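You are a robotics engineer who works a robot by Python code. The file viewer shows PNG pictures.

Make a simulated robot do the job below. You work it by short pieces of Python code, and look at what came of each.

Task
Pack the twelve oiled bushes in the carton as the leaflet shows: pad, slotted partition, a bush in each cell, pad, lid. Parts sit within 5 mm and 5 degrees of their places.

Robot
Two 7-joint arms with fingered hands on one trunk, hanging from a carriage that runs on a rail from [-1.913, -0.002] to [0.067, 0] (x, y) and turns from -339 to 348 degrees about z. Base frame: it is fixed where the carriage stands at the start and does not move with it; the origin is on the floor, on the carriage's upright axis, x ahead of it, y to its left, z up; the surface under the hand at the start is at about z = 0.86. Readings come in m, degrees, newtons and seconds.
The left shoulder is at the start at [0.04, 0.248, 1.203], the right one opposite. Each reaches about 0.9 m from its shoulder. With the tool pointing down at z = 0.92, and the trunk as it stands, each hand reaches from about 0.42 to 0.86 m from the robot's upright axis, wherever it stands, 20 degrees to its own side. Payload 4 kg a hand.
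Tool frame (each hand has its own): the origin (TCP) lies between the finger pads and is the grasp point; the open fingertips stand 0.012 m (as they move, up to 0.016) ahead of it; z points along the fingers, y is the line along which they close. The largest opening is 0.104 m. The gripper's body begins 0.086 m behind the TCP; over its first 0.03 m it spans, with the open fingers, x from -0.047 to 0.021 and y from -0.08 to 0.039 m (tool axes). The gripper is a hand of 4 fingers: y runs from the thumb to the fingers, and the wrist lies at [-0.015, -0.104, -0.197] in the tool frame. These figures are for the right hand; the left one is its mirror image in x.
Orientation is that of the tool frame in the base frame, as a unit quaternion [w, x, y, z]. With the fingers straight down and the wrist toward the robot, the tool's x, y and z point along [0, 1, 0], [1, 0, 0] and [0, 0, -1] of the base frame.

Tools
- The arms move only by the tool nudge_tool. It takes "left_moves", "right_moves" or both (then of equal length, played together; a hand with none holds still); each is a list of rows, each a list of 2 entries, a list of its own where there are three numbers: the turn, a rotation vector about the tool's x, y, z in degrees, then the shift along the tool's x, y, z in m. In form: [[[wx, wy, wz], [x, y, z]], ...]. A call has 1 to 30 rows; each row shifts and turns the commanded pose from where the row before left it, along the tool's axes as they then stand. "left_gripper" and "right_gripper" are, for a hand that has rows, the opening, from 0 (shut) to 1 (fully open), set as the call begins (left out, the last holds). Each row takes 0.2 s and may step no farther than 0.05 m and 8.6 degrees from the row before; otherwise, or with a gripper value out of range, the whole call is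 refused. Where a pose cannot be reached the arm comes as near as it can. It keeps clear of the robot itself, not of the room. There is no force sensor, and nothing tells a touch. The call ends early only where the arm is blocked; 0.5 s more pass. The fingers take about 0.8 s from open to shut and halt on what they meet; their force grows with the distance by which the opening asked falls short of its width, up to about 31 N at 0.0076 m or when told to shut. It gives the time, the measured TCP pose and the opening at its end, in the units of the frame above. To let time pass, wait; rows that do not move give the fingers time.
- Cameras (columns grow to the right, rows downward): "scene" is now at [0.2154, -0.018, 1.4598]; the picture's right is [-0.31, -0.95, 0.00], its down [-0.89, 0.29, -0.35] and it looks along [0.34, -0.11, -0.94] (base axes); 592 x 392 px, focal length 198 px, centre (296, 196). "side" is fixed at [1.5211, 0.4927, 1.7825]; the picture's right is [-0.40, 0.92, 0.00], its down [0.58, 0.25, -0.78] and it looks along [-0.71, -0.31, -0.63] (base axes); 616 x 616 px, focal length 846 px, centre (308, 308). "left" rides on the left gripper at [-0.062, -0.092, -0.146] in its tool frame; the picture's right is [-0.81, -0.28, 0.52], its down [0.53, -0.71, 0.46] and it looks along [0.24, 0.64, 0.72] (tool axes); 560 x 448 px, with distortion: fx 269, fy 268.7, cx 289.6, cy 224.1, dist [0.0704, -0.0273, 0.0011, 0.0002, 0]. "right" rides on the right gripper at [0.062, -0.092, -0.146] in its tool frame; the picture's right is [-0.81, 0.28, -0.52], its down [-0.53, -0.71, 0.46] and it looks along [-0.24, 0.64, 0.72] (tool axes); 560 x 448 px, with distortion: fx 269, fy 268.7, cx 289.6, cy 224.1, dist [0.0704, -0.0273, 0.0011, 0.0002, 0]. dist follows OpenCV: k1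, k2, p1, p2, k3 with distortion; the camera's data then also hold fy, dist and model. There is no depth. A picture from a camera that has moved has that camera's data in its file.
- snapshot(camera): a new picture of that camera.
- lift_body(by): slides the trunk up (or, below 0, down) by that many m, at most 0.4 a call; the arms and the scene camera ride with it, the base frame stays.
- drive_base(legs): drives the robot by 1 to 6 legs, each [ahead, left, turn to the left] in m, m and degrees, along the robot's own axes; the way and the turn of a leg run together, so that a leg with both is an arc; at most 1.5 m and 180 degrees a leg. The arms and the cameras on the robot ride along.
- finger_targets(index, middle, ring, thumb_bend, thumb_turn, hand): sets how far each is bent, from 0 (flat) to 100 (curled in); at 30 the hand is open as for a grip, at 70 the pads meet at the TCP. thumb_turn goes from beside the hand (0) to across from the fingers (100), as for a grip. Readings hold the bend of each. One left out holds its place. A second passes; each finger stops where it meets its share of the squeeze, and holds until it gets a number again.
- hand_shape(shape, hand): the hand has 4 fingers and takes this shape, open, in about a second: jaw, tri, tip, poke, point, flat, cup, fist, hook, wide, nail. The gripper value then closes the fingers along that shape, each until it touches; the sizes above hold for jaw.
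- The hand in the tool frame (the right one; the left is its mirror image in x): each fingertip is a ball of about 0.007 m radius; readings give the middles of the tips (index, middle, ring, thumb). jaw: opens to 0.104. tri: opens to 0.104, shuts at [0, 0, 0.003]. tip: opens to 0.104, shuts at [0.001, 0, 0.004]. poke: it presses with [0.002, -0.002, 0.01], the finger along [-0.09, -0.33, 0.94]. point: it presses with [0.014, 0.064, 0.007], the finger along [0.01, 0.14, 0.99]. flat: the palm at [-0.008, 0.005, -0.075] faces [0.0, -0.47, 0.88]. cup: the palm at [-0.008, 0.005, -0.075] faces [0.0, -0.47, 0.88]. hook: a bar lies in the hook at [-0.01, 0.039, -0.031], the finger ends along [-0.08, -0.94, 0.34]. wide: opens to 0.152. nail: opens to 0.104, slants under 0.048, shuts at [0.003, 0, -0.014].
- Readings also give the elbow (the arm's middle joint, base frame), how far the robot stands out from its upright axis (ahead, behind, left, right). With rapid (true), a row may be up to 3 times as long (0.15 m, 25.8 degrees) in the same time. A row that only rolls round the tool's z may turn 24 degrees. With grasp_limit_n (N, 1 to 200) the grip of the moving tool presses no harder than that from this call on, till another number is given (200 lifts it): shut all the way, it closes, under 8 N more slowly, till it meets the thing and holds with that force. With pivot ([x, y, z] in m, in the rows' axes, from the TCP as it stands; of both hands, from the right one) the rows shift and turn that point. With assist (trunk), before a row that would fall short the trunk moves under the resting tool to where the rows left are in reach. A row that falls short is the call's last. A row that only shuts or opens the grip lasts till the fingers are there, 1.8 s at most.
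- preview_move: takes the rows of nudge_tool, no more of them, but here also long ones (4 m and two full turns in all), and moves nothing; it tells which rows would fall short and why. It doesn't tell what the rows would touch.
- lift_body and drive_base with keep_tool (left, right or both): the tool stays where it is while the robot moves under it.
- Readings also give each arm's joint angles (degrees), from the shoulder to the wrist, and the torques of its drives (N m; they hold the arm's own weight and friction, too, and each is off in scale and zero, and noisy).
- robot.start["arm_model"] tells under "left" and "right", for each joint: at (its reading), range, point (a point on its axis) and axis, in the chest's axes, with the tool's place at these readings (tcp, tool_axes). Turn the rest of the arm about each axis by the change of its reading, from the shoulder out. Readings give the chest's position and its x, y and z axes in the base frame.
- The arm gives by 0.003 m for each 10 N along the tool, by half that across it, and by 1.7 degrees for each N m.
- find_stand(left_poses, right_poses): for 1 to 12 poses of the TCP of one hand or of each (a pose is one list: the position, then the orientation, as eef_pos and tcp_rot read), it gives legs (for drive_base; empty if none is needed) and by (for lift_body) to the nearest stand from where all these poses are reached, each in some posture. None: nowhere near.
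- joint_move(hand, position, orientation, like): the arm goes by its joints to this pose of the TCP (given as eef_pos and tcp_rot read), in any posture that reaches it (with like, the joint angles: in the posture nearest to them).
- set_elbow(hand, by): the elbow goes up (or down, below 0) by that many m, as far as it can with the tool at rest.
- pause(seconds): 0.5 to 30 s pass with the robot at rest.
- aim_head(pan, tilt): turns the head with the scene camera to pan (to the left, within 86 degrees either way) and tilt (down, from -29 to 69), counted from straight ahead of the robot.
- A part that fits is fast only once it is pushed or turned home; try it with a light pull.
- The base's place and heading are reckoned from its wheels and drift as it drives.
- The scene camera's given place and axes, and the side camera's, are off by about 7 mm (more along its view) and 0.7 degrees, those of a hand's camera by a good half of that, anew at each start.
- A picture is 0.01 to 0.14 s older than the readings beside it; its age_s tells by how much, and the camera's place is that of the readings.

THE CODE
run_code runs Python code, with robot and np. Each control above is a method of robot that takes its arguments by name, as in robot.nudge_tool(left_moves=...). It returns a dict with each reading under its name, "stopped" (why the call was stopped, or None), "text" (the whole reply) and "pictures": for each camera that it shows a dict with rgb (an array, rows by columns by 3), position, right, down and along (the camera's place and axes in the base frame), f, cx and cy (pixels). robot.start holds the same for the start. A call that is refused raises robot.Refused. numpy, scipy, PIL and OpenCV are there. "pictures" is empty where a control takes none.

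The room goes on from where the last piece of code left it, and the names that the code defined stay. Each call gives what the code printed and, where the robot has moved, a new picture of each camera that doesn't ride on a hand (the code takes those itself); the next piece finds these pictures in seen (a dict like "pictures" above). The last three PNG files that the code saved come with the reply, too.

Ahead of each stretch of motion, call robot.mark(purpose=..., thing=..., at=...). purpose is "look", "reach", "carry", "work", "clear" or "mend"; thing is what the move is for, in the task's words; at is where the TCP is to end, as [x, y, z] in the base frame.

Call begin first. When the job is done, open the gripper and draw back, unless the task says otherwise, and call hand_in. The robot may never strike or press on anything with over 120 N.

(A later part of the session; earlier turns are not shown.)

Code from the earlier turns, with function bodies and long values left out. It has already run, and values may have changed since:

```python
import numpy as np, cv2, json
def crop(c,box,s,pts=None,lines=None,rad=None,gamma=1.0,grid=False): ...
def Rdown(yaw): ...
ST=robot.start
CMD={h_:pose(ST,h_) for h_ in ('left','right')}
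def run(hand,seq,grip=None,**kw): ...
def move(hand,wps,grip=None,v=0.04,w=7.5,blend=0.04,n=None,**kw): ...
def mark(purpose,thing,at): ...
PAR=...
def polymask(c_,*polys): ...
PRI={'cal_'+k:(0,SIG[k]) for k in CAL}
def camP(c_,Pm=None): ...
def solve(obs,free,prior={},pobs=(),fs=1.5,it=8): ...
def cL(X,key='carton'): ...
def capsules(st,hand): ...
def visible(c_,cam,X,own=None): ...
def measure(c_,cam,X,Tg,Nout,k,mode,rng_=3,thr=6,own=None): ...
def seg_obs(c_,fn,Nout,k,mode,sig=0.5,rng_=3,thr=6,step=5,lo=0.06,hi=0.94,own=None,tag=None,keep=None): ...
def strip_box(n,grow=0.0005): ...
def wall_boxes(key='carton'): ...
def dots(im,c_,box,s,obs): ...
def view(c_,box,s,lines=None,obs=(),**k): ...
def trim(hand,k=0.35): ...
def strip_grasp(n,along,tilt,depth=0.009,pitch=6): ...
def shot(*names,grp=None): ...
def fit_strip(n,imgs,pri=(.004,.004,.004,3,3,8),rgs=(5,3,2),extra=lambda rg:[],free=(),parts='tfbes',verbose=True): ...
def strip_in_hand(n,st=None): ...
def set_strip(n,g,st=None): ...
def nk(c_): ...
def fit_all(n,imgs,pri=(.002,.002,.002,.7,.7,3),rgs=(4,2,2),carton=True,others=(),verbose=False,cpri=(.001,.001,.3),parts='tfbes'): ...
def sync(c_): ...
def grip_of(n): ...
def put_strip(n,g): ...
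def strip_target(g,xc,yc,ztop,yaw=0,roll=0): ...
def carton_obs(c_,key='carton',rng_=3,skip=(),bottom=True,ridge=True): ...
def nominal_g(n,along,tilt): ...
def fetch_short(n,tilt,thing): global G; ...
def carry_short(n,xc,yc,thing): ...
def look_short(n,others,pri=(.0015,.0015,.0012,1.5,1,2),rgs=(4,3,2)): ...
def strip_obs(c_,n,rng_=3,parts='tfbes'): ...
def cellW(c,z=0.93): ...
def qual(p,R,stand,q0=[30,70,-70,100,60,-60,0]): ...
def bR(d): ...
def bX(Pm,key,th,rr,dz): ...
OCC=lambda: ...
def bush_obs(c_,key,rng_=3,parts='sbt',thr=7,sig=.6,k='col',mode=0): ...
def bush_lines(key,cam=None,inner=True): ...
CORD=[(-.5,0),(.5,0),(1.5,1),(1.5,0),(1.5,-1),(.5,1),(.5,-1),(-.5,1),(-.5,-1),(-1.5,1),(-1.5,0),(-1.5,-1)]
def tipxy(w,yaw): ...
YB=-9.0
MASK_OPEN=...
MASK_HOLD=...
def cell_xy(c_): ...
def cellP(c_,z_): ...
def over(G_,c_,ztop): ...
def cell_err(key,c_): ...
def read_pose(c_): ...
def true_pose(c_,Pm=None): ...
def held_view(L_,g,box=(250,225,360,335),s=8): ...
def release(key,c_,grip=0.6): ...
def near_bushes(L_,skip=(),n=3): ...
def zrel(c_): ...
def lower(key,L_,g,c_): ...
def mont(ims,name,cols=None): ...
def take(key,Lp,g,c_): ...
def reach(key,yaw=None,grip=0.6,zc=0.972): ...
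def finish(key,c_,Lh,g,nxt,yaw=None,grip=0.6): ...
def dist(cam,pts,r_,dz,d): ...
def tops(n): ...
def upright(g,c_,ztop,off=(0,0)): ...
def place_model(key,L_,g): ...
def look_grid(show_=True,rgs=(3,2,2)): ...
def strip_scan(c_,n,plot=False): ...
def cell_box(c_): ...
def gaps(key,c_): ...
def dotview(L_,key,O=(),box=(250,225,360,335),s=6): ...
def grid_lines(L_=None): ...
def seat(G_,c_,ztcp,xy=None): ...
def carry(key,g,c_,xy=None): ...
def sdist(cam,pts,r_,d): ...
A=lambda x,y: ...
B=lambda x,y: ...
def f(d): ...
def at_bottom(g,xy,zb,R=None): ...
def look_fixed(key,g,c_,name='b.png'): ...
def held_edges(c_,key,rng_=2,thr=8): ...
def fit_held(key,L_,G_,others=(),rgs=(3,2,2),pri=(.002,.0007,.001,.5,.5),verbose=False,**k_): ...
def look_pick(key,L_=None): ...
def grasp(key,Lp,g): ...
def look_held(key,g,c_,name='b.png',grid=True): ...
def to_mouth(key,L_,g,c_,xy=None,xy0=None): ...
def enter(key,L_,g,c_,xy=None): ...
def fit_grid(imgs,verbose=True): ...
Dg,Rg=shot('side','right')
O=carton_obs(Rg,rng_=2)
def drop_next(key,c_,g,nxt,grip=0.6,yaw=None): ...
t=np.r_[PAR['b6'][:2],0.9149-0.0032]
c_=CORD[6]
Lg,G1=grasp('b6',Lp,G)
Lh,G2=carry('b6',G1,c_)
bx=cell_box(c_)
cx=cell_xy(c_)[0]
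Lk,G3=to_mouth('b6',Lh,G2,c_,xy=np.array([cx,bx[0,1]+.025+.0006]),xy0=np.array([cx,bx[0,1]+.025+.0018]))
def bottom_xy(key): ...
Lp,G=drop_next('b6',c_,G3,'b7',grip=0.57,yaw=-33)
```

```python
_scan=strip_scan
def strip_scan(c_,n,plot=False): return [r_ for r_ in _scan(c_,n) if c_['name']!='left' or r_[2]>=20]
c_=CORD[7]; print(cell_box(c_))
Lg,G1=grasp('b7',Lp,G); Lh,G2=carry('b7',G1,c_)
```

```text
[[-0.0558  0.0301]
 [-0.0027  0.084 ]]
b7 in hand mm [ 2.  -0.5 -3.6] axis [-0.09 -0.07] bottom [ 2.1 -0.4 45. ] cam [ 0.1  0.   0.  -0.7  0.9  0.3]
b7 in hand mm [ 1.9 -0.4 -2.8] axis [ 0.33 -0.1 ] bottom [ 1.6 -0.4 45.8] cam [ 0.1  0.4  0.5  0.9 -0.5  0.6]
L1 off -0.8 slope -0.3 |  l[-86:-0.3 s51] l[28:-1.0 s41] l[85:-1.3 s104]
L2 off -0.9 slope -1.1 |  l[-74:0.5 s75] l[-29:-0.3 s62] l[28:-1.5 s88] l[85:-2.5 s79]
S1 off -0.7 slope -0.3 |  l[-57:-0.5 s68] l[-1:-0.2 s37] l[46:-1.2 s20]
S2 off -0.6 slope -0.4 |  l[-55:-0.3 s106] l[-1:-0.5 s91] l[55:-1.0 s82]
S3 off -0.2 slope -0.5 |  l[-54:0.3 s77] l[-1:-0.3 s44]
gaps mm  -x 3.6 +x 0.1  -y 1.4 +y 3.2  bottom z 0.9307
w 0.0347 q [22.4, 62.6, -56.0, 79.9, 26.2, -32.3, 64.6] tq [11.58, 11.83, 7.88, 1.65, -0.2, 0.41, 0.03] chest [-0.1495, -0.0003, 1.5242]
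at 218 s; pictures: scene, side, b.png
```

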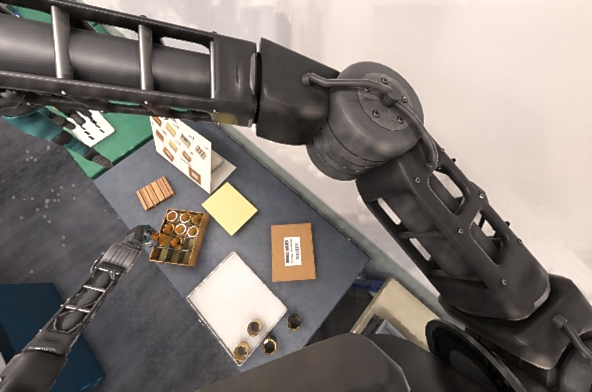

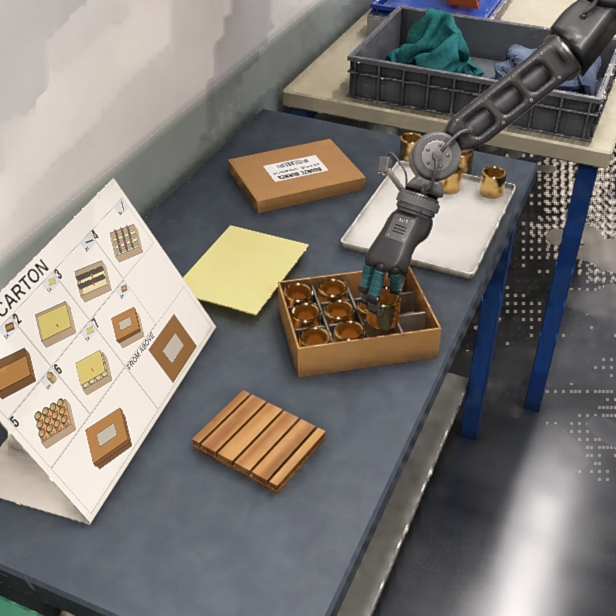

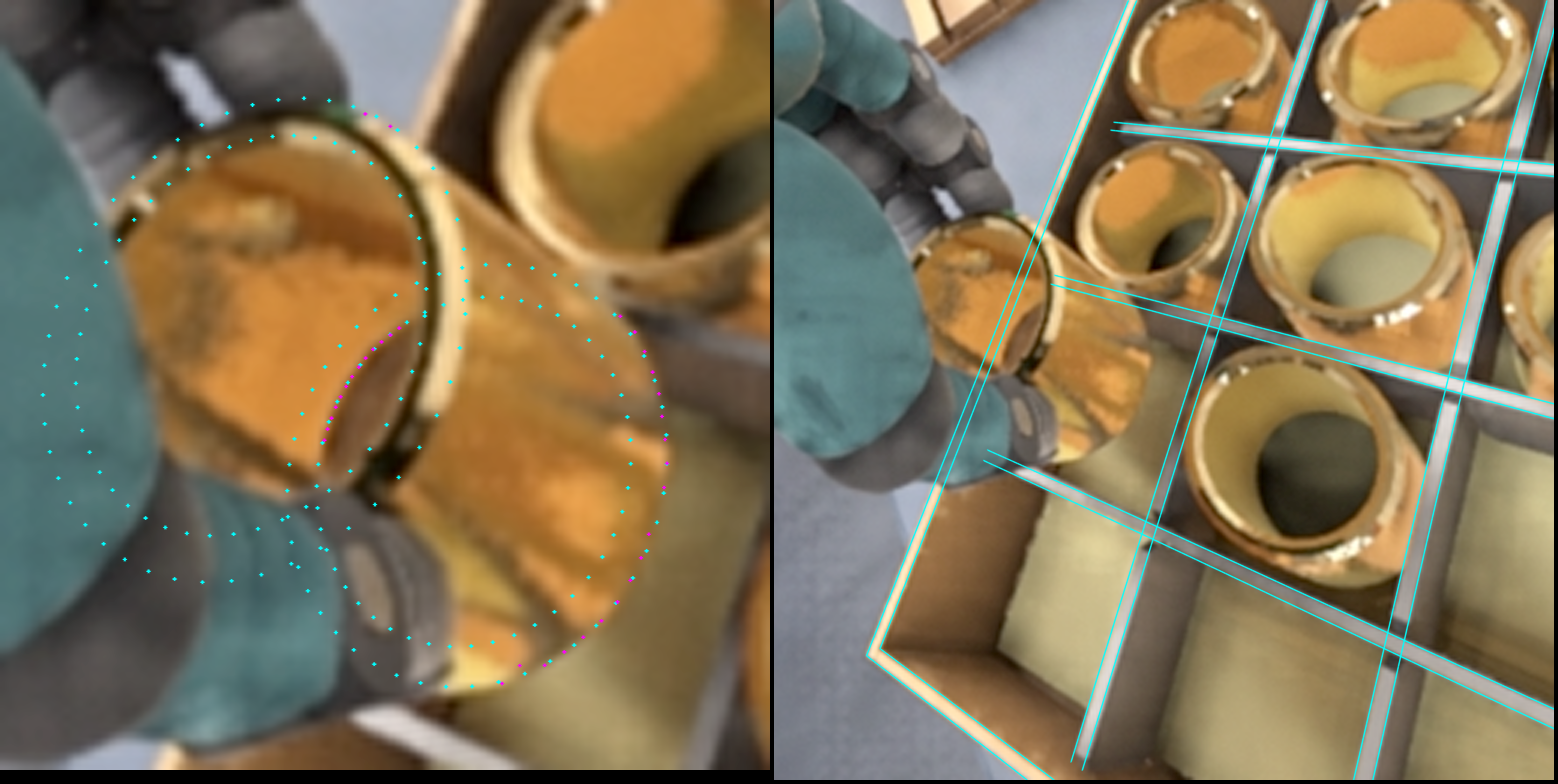

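```python
def gapv(key,c_):
    b_=bottom_xy(key); bx=cell_box(c_); return np.r_[b_-.025-bx[0],bx[1]-b_-.025]*1000
Lk,G3=to_mouth('b7',Lh,G2,c_)
assert gapv('b7',c_).min()>0.9
enter('b7',Lk,G3,c_,xy=(bottom_xy('b7')+cell_xy(c_))/2)
Lp,G=drop_next('b7',c_,G3,'b10',grip=0.6)
```

```text
b7 in hand mm [ 1.5 -0.6 -2.6] axis [ 0.58 -0.02] bottom [ 1.  -0.6 46. ] cam [ 0.7  0.6  1.   1.2 -1.5  0.6]
L1 off -1.0 slope -0.2 |  l[-86:-0.8 s54] l[28:-1.0 s68] l[85:-1.3 s127]
L2 off -1.0 slope -1.0 |  l[-73:0.3 s88] l[-29:-0.5 s95] l[28:-1.3 s111] l[85:-2.5 s101]
S1 off -0.8 slope -0.0 |  l[-55:-0.8 s80] l[-1:-0.8 s70]
S2 off -0.9 slope -0.4 |  l[-53:-0.5 s126] l[-1:-1.0 s106] l[55:-1.3 s100]
S3 off -0.3 slope -0.3 |  l[-52:0.0 s91] l[-1:-0.3 s53]
gaps mm  -x 2.1 +x 1.6  -y 2.9 +y 1.9  bottom z 0.9130
w 0.0347 q [21.9, 60.4, -55.9, 76.6, 25.0, -30.9, 64.9] tq [10.92, 11.96, 8.05, 1.51, -0.34, 0.43, 0.09] chest [-0.1495, -0.0003, 1.5242]
gaps mm  -x 3.3 +x 0.5  -y 2.2 +y 2.4  bottom z 0.8890
w 0.0347 tq [10.81, 12.32, 7.67, 1.97, -0.31, 0.28, 0.1] tcp [0.5428 0.1852 0.9357]
q [-32.4, 56.8, -72.7, 110.9, -57.5, -72.8, 131.5] el [0.0436, 0.4661, 1.3484] chest [-0.1482, -0.0007, 1.5235]
b10 [-0.0107  0.2263  0.9149] in hand mm [ 0.2 -2.  -2.6] cam [ 0.5 -0.1 -1.1 -0.3  1.2 -0.4] seen ['b10', 'b9', 'b12'] read [-0.0078, 0.2278, 0.9119]
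L1 off -0.4 slope -0.3 |  s[-86:0.0 s28] s[-27:0.0 s13] s[30:-0.3 s21] s[86:-0.8 s35] r[-86:-0.3 s15] r[85:-1.3 s15]
L2 off -0.0 slope -1.1 |  s[-86:2.0 s28] s[-27:0.5 s29] s[29:-0.5 s29] s[86:-1.3 s21] r[-86:1.5 s14] r[-29:-0.3 s23] r[28:-1.0 s20]
S1 off -0.9 slope -0.4 |  s[-57:-0.2 s32] s[-1:-0.8 s49] s[51:-1.2 s23] r[-57:-1.0 s10] r[-1:-1.5 s20] r[55:-1.2 s21]
S2 off -0.5 slope -0.5 |  s[-57:0.0 s56] s[-1:-0.5 s51] s[51:-1.0 s23] r[-57:0.0 s20] r[-1:-1.0 s8] r[55:-1.0 s14]
S3 off -0.2 slope -0.5 |  s[-57:0.5 s66] s[-1:0.0 s59] s[51:-0.5 s48] r[-57:-0.5 s22] r[55:-1.3 s15]
at 227 s; pictures: scene, side, b.png, a.png, c.png
```

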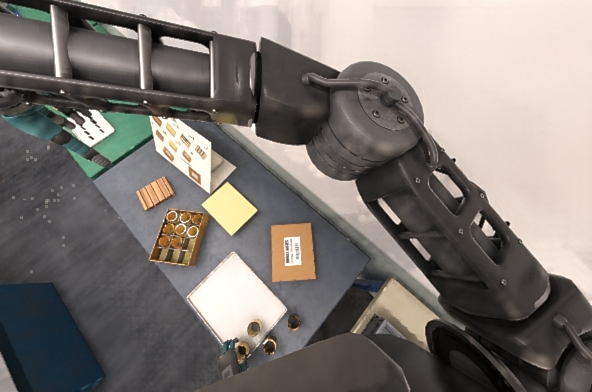

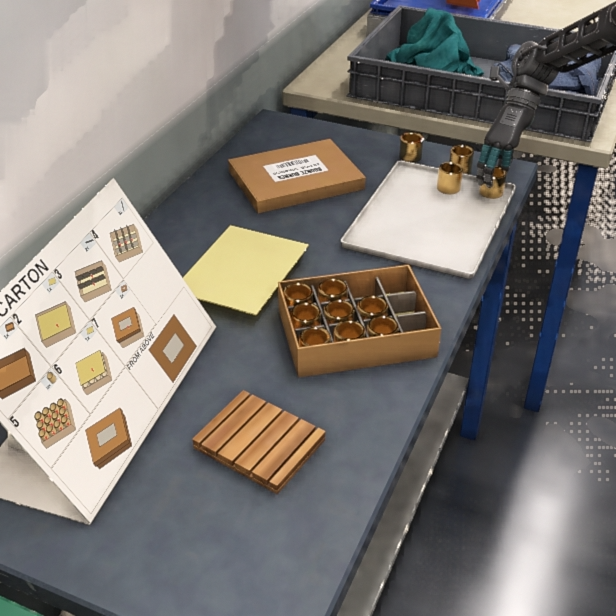

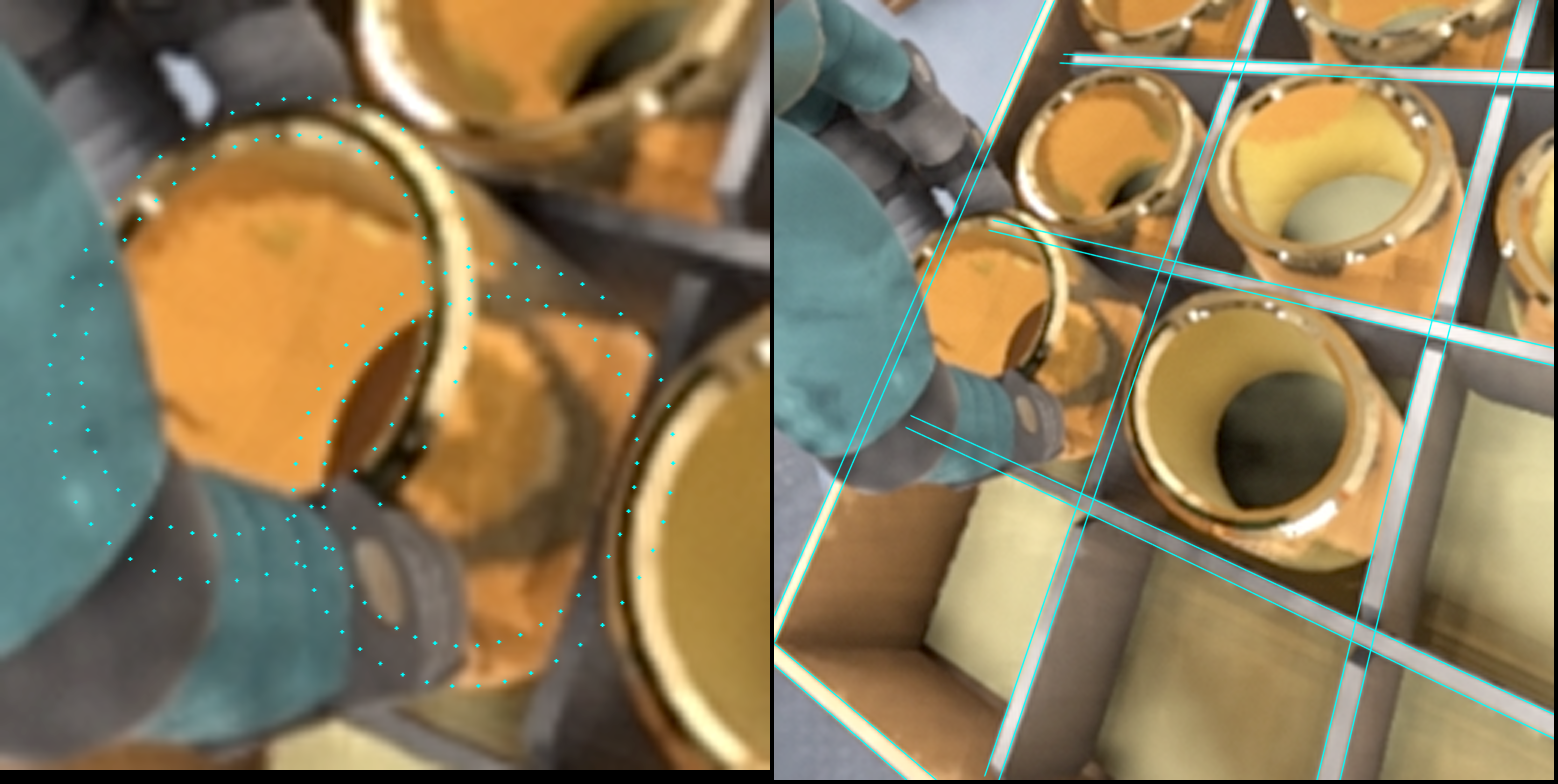

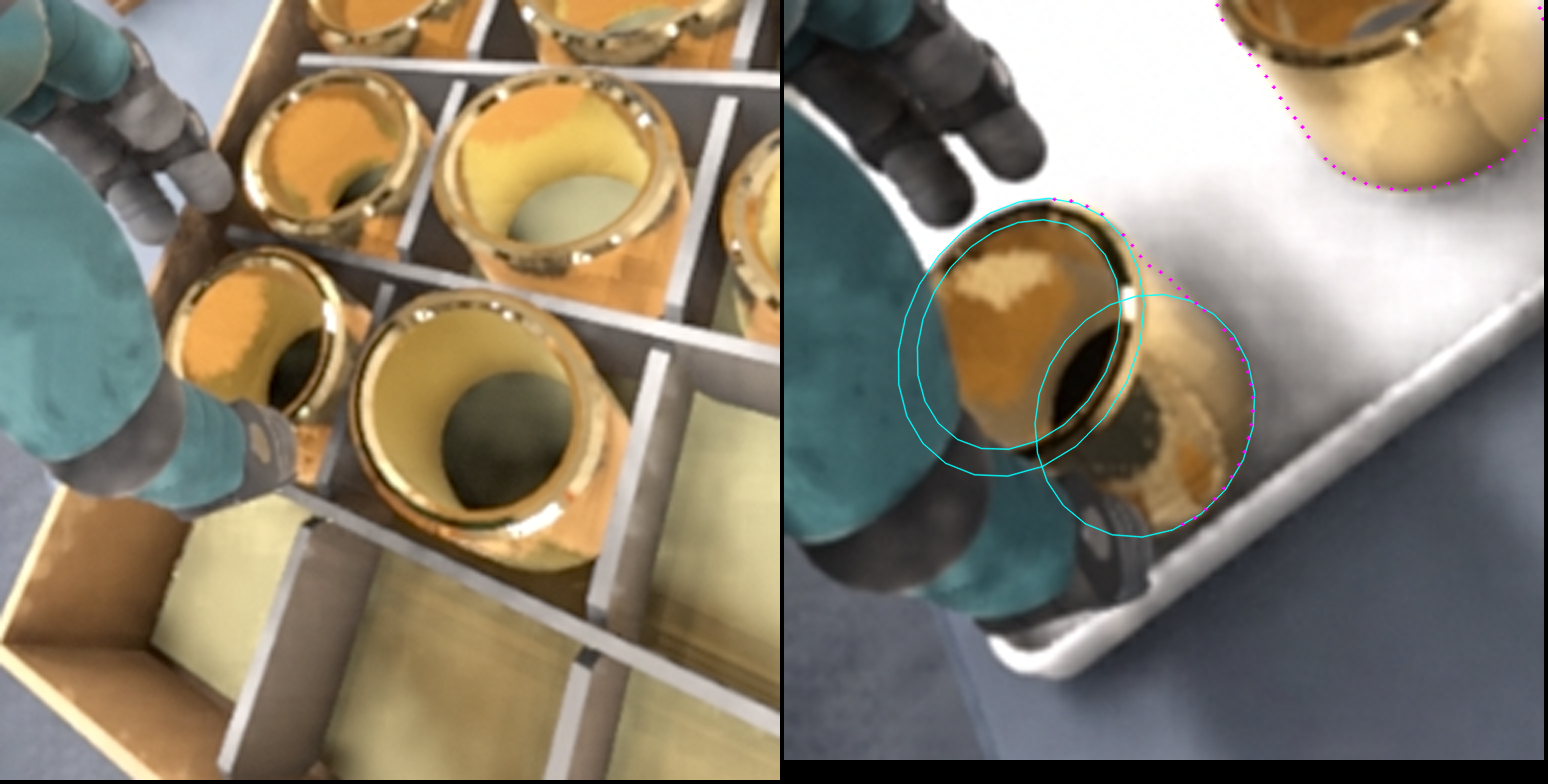

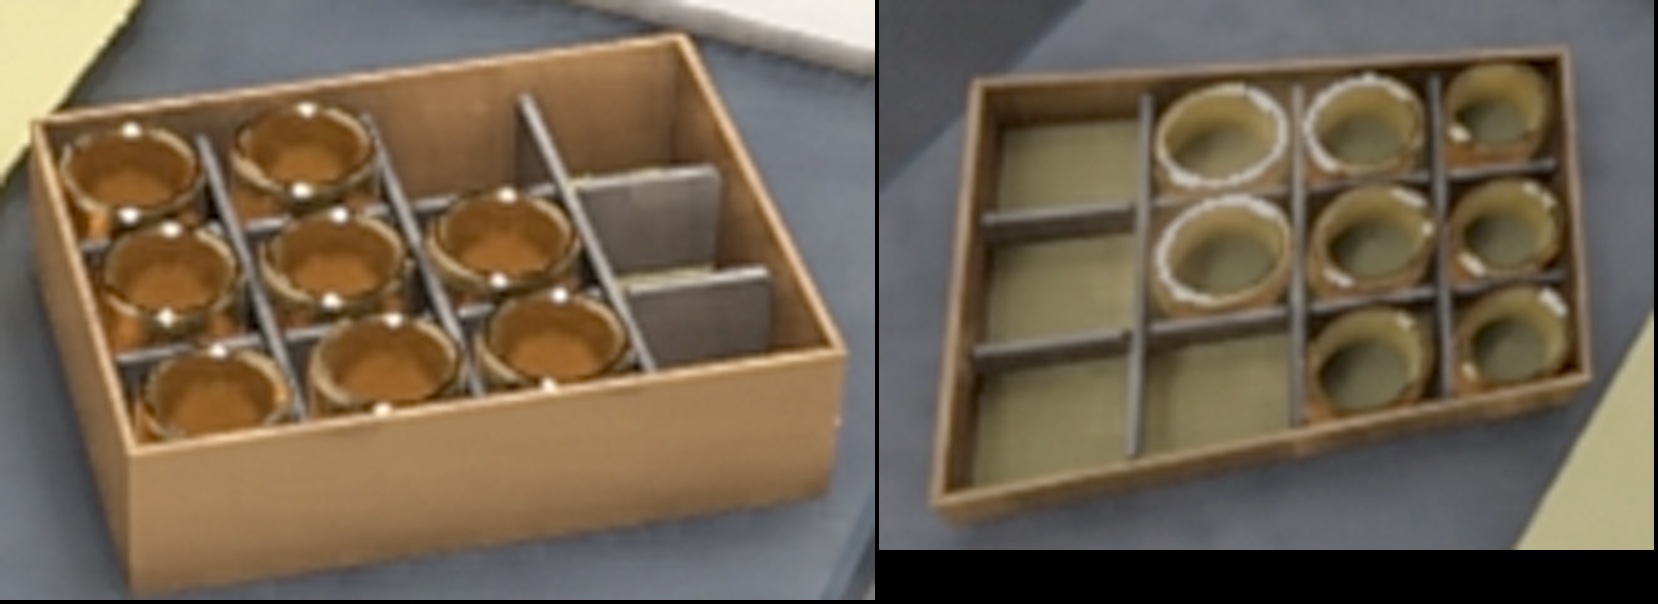

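```python
def ytips():
    t=np.array(ST['left_fingertips']); return (t[:2,1].mean()+t[3,1]+.00134)/2
def grasp(key,Lp,g):
    assert np.abs(g[0][:2]).max()<0.0035 and -0.0065<g[0][2]<-0.001,g[0]
    run('left',[CMD['left']],grip=0.0)
    w=ST['left_gripper_width']; L_=shot('left'); polymask(L_,MASK_HOLD); print('ytips',ytips())
    assert 0.033<w<0.043,w
    g2,O=fit_held(key,L_,(np.array([g[0][0],ytips(),g[0][2]+.0005]),g[1]),pri=(.001,.0005,.0008,.4,.4))
    sync(L_); return L_,g2
c_=CORD[8]; print(cell_box(c_)); BIAS=np.array([-.0014,.0006])
Lg,G1=grasp('b10',Lp,G); Lh,G2=carry('b10',G1,c_,cell_xy(c_)+BIAS); print(ytips())
```

```text
[[-0.0552 -0.084 ]
 [-0.002  -0.0295]]
ytips -0.0032800000000000004
b10 in hand mm [ 0.4 -3.4 -2.4] axis [-0.39 -0.12] bottom [ 0.8 -3.3 46.2] cam [ 0.  -0.  -0.3 -0.3  2.2 -0.3]
b10 in hand mm [ 1.6 -3.3 -2. ] axis [-0.66 -0.19] bottom [ 2.2 -3.2 46.6] cam [ 0.4  0.4  0.1 -0.1  0.3 -0.1]
L1 off -1.3 slope -0.3 |  l[-101:-0.8 s97] l[84:-1.8 s69]
L2 off -1.1 slope -1.3 |  l[-93:1.0 s61] l[29:-1.8 s40] l[85:-3.0 s36]
S1 off -0.9 slope -0.4 | 
S2 off -0.8 slope -0.5 |  l[-56:-0.3 s98] l[-2:-0.8 s59]
S3 off -0.4 slope -0.3 |  l[-67:0.0 s22]
gaps mm  -x -1.3 +x 4.9  -y 4.9 +y -1.4  bottom z 0.9287
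w 0.0336 q [11.7, 61.1, -50.5, 97.2, 10.6, -46.1, 78.5] tq [8.88, 11.09, 7.99, 3.74, -0.59, 0.02, 0.09] chest [-0.1495, -0.002, 1.5239]
-0.003205
at 233 s; pictures: scene, side, b.png
```

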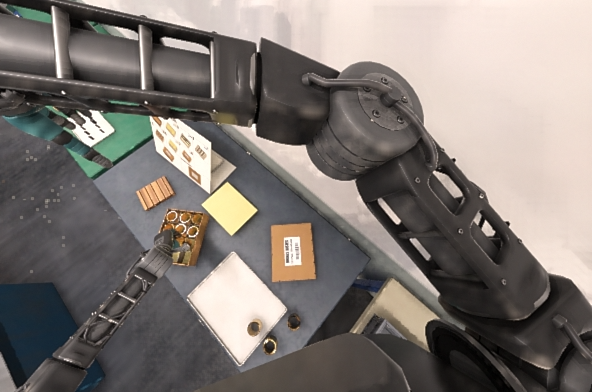

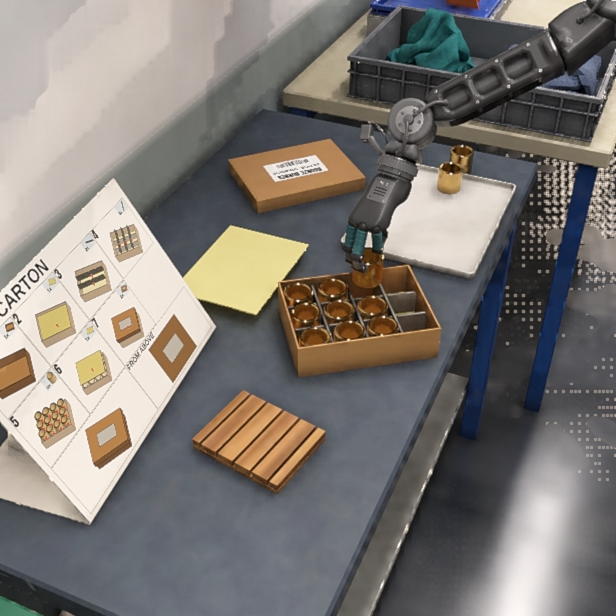

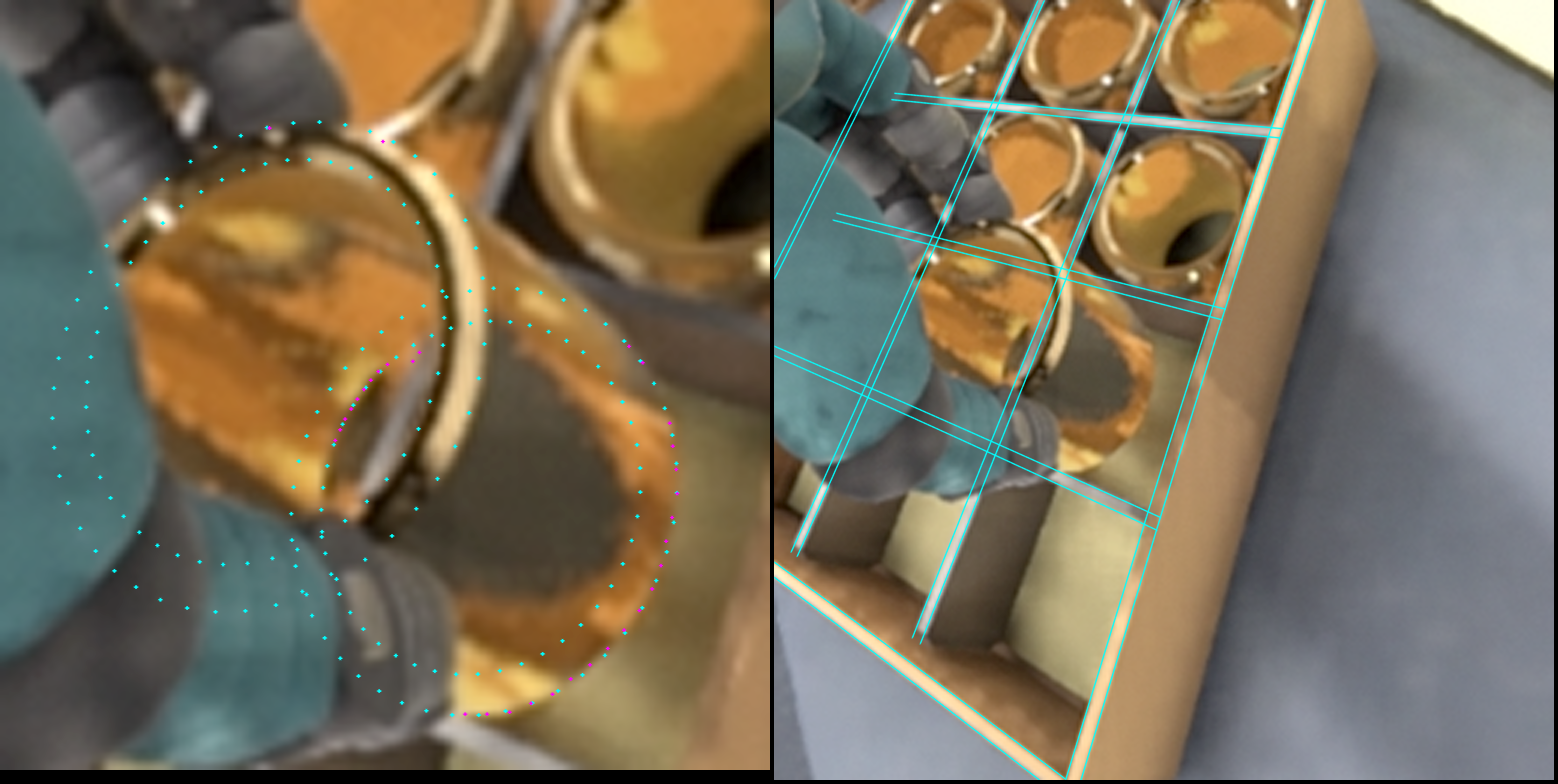

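```python
Lk,G3=to_mouth('b10',Lh,G2,c_,xy=cell_xy(c_)+[.0002,-.0003],xy0=cell_xy(c_)+[0,.0005]); print(ytips())
```

```text
b10 in hand mm [ 1.5 -3.2 -2.1] axis [-0.58 -0.3 ] bottom [ 2.  -2.9 46.5] cam [ 0.1  0.3  0.   0.1  0.6 -0. ]
L1 off -1.4 slope -0.2 |  l[-99:-1.0 s99] l[88:-1.8 s75]
L2 off -1.1 slope -1.2 |  l[-95:1.0 s89] l[31:-2.0 s30] l[85:-2.7 s39]
S1 off -0.9 slope -0.4 | 
S2 off -0.8 slope -0.6 |  l[-56:-0.3 s92] l[-7:-0.8 s48]
S3 off -0.4 slope -0.3 | 
gaps mm  -x 1.1 +x 2.4  -y 1.9 +y 1.6  bottom z 0.9130
w 0.0336 q [11.6, 58.7, -50.8, 94.5, 8.8, -45.2, 78.7] tq [8.96, 10.49, 7.66, 3.76, -0.58, 0.14, 0.1] chest [-0.1495, -0.002, 1.5239]
-0.003205
at 234 s; pictures: scene, side, b.png
```

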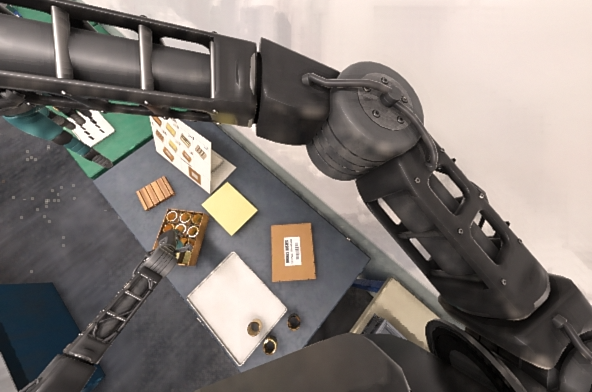

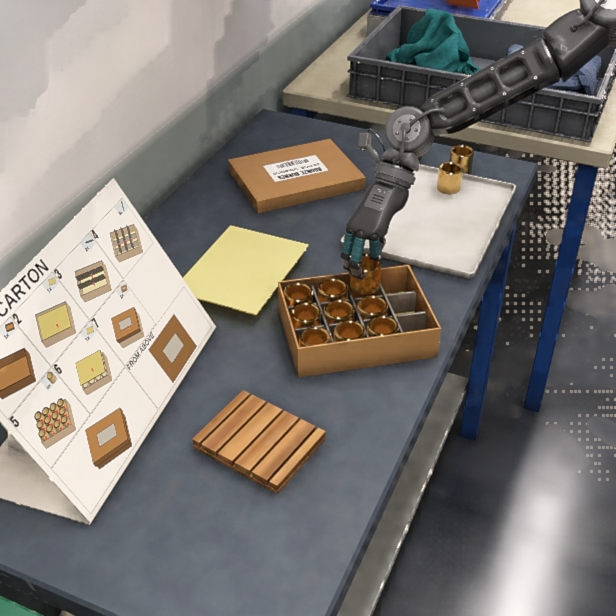

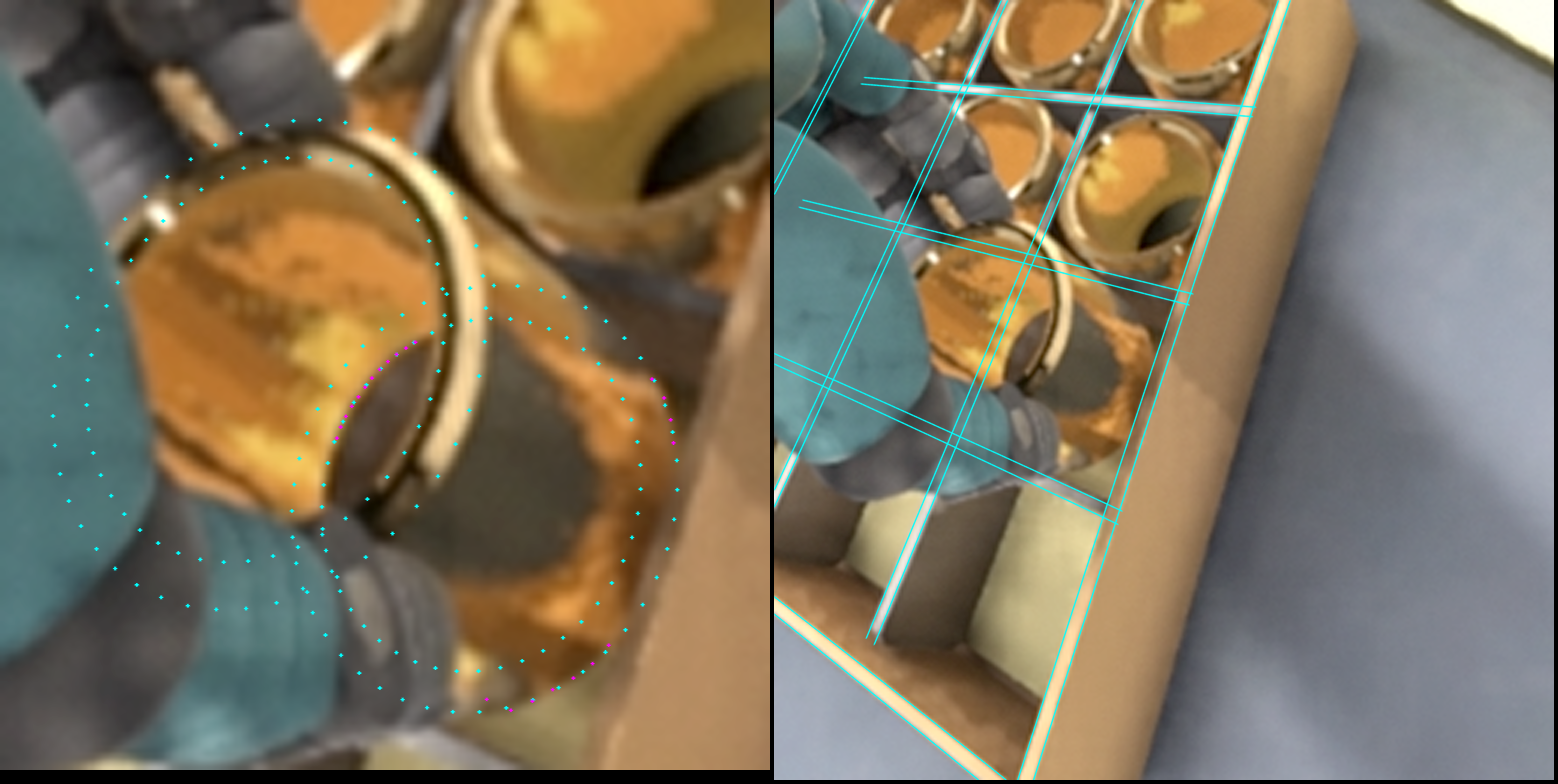

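```python
_release=release
def release(key,c_,grip=0.5): _release(key,c_,min(0.58,0.51+2*abs(ytips())/0.104))
enter('b10',Lk,G3,c_,xy=(bottom_xy('b10')+cell_xy(c_))/2)
Lp,G=drop_next('b10',c_,G3,'b9',grip=0.6)
```

```text
gaps mm  -x 2.5 +x 1.1  -y 1.6 +y 1.8  bottom z 0.8883
w 0.0341 tq [8.97, 10.19, 7.42, 3.71, -0.48, 0.12, 0.08] tcp [0.4524 0.1175 0.9356]
q [-27.5, 47.7, -70.1, 111.9, -51.7, -74.2, 118.8] el [0.0256, 0.4408, 1.3038] chest [-0.1494, -0.0019, 1.524]
b9 [0.0072 0.1404 0.9149] in hand mm [-0.6 -0.8 -5.6] cam [ 0.3  0.4  0.4  0.  -0.7  0.3] seen ['b9', 'b12'] read [0.0086, 0.1438, 0.9095]
L1 off -0.5 slope -0.3 |  s[-86:0.0 s29] s[-27:0.0 s13] s[30:-0.3 s20] s[86:-0.8 s36] r[-86:-0.3 s17] r[28:-1.0 s9] r[85:-1.3 s16]
L2 off -0.0 slope -1.0 |  s[-86:1.8 s33] s[-27:0.5 s30] s[29:-0.3 s29] s[86:-1.3 s20] r[-86:1.3 s16] r[-29:0.0 s21] r[28:-1.0 s19]
S1 off -0.8 slope -0.5 |  s[-57:0.0 s17] s[-1:-0.8 s56] s[51:-1.2 s24] r[-57:-0.2 s12] r[-1:-1.5 s20] r[55:4.5 s20]
S2 off -0.5 slope -0.6 |  s[-57:0.0 s55] s[-1:-0.5 s57] s[51:-1.0 s35] r[-57:0.3 s21] r[-1:-0.8 s9] r[55:-1.0 s16]
S3 off -0.1 slope -0.6 |  s[-57:0.5 s57] s[-1:0.0 s60] s[51:-0.5 s49] r[-57:-0.8 s11] r[55:-1.3 s16]
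at 240 s; pictures: scene, side, b.png, a.png, c.png
```

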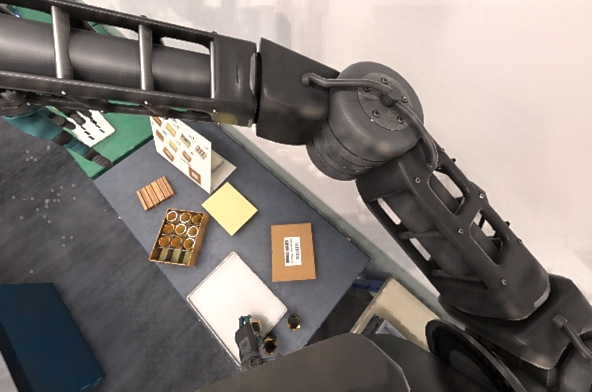

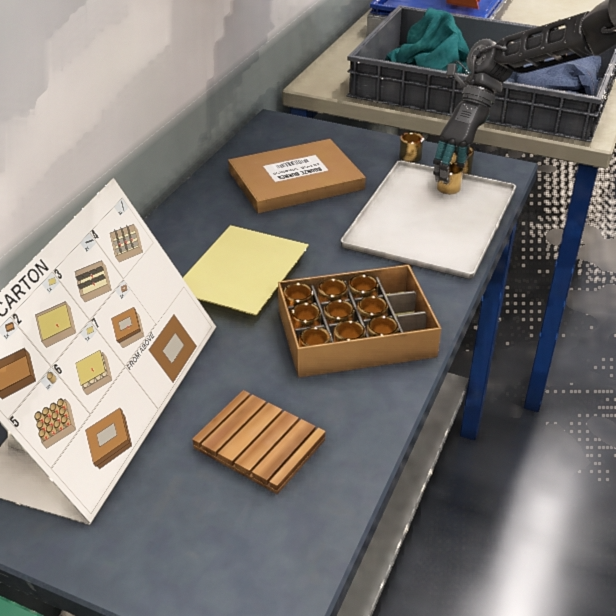

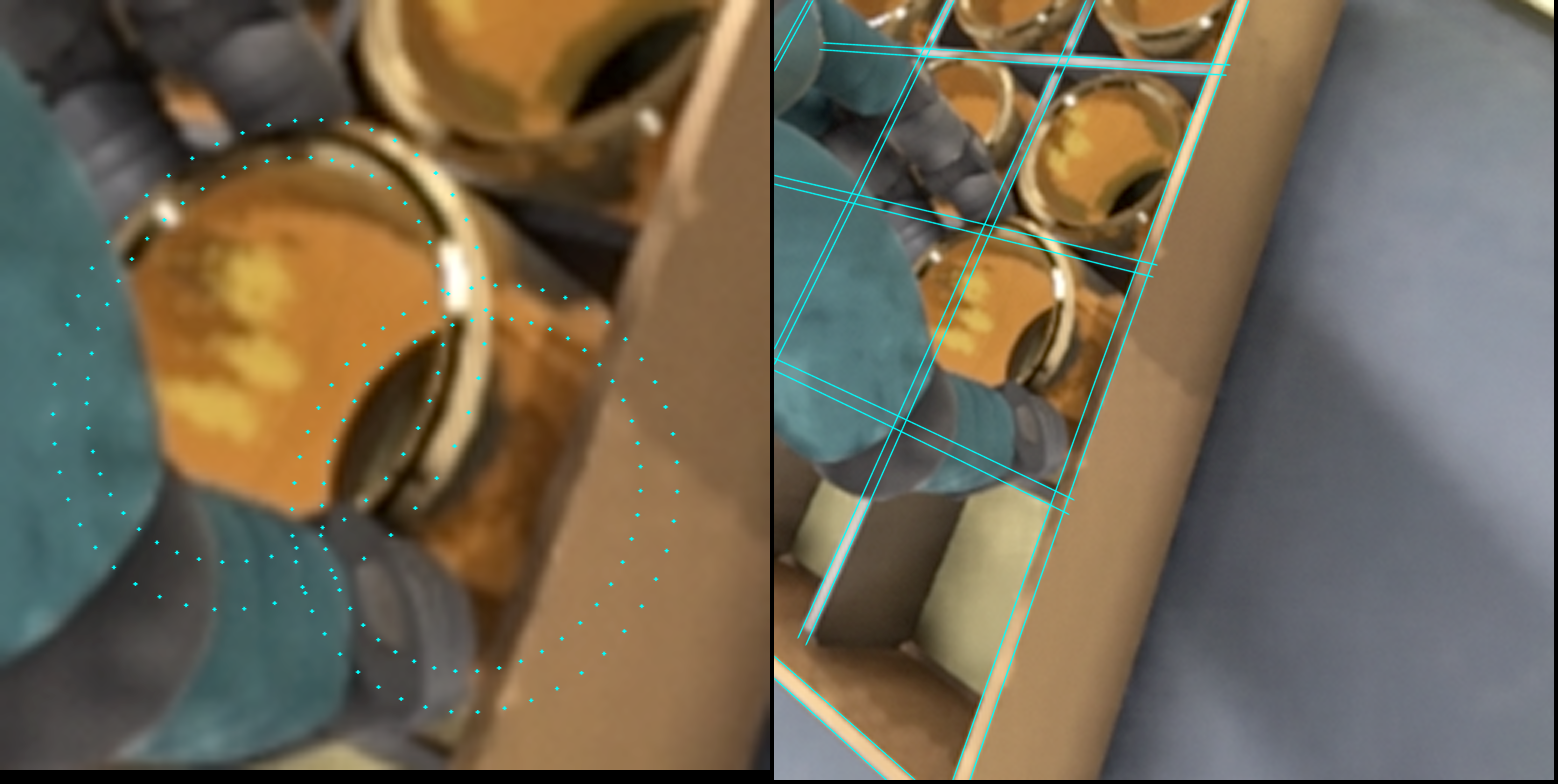

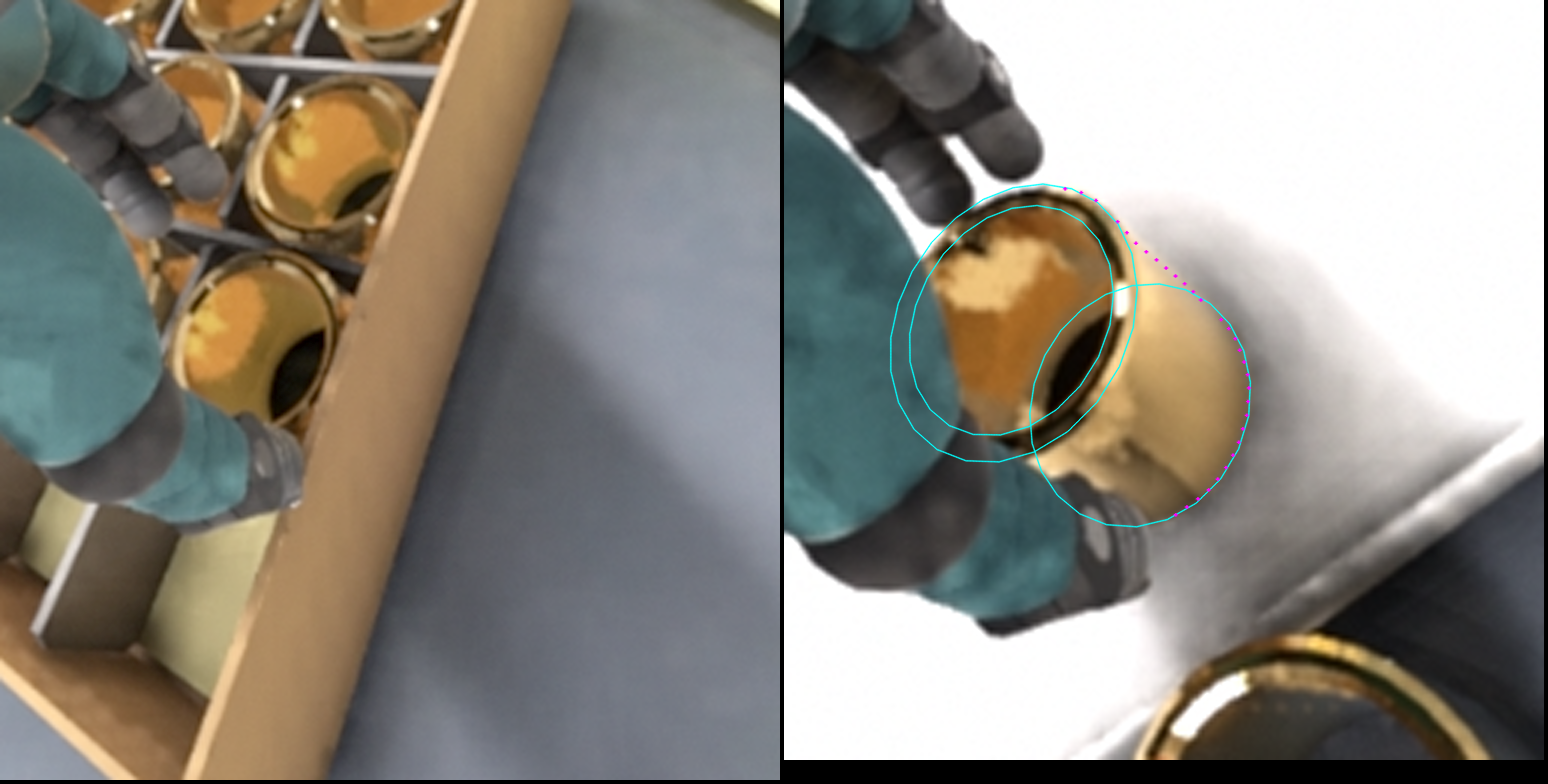

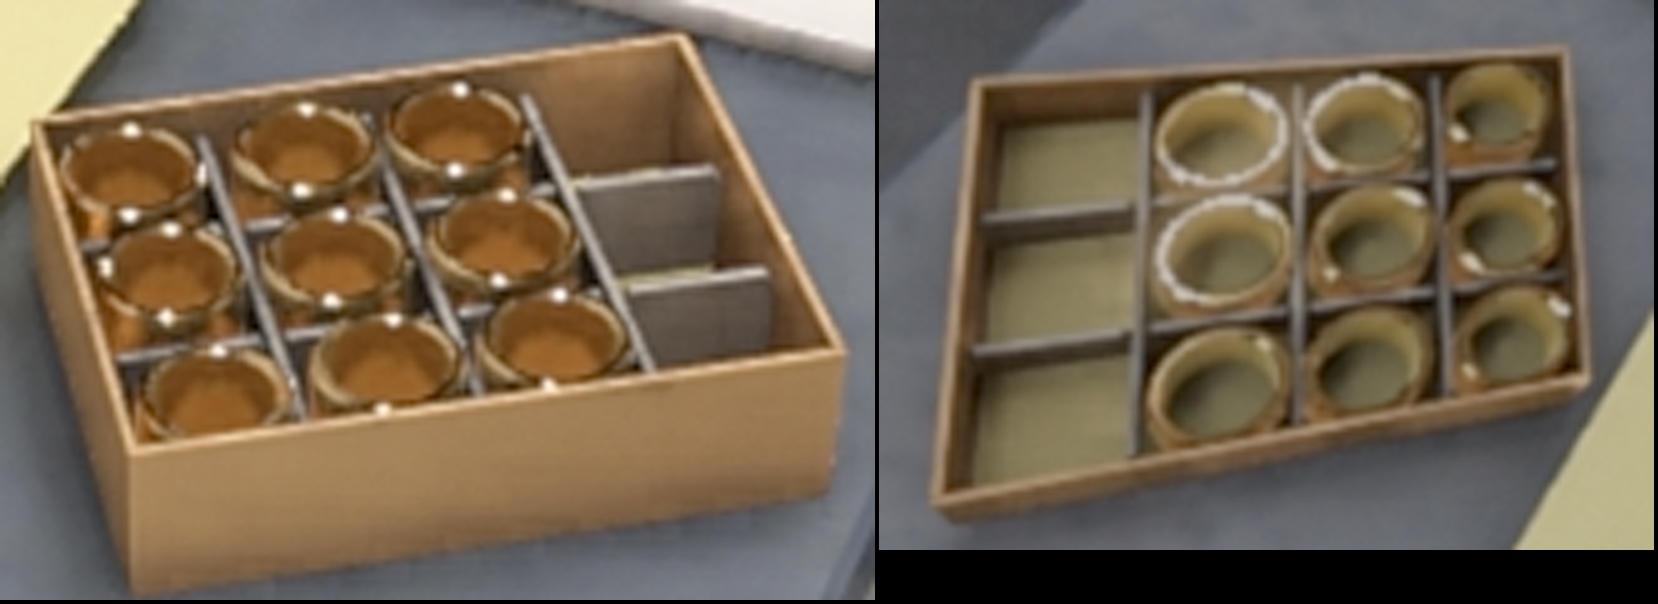

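```python
def zrel(c_): return 0.936
c_=(-1.5,0); print(cell_box(c_))
Lg,G1=grasp('b9',Lp,G); Lh,G2=carry('b9',G1,c_,cell_xy(c_)+[.0003,0]); print(ytips())
```

```text
[[-0.1125 -0.0256]
 [-0.0586  0.0269]]
ytips -5.499999999999993e-05
b9 in hand mm [-0.3 -0.1 -5.1] axis [-0.27  0.3 ] bottom [-0.  -0.3 43.5] cam [ 0.2  0.1  0.4 -0.  -1.   0.4]
b9 in hand mm [-0.2 -0.  -4.3] axis [-0.23  0.66] bottom [ 0.  -0.6 44.3] cam [ 0.4  0.7  0.9 -0.5 -1.   0.3]
L1 off -2.0 slope 0.4 |  l[-25:-2.5 s25] l[28:-1.5 s36] l[85:-1.5 s87]
L2 off -0.9 slope -1.0 |  l[-86:0.5 s30] l[-29:-0.3 s96] l[28:-1.5 s104] l[85:-2.5 s70]
S1 off -1.1 slope -0.4 |  l[-57:-0.8 s67] l[-1:-1.0 s78] l[53:-1.5 s62]
S2 off -1.1 slope -0.4 |  l[-57:-0.8 s76] l[-2:-1.0 s63] l[55:-1.5 s57]
S3 off -0.3 slope -0.1 |  l[-57:-0.3 s79] l[-11:-0.3 s26]
gaps mm  -x 2.7 +x 1.0  -y 1.6 +y -0.8  bottom z 0.9294
w 0.0358 q [5.4, 69.4, -47.6, 95.3, 12.0, -35.9, 80.6] tq [7.45, 12.74, 8.17, 1.89, -0.45, 0.11, 0.09] chest [-0.1495, -0.002, 1.5234]
-0.00035499999999999985
at 246 s; pictures: scene, side, b.png
```

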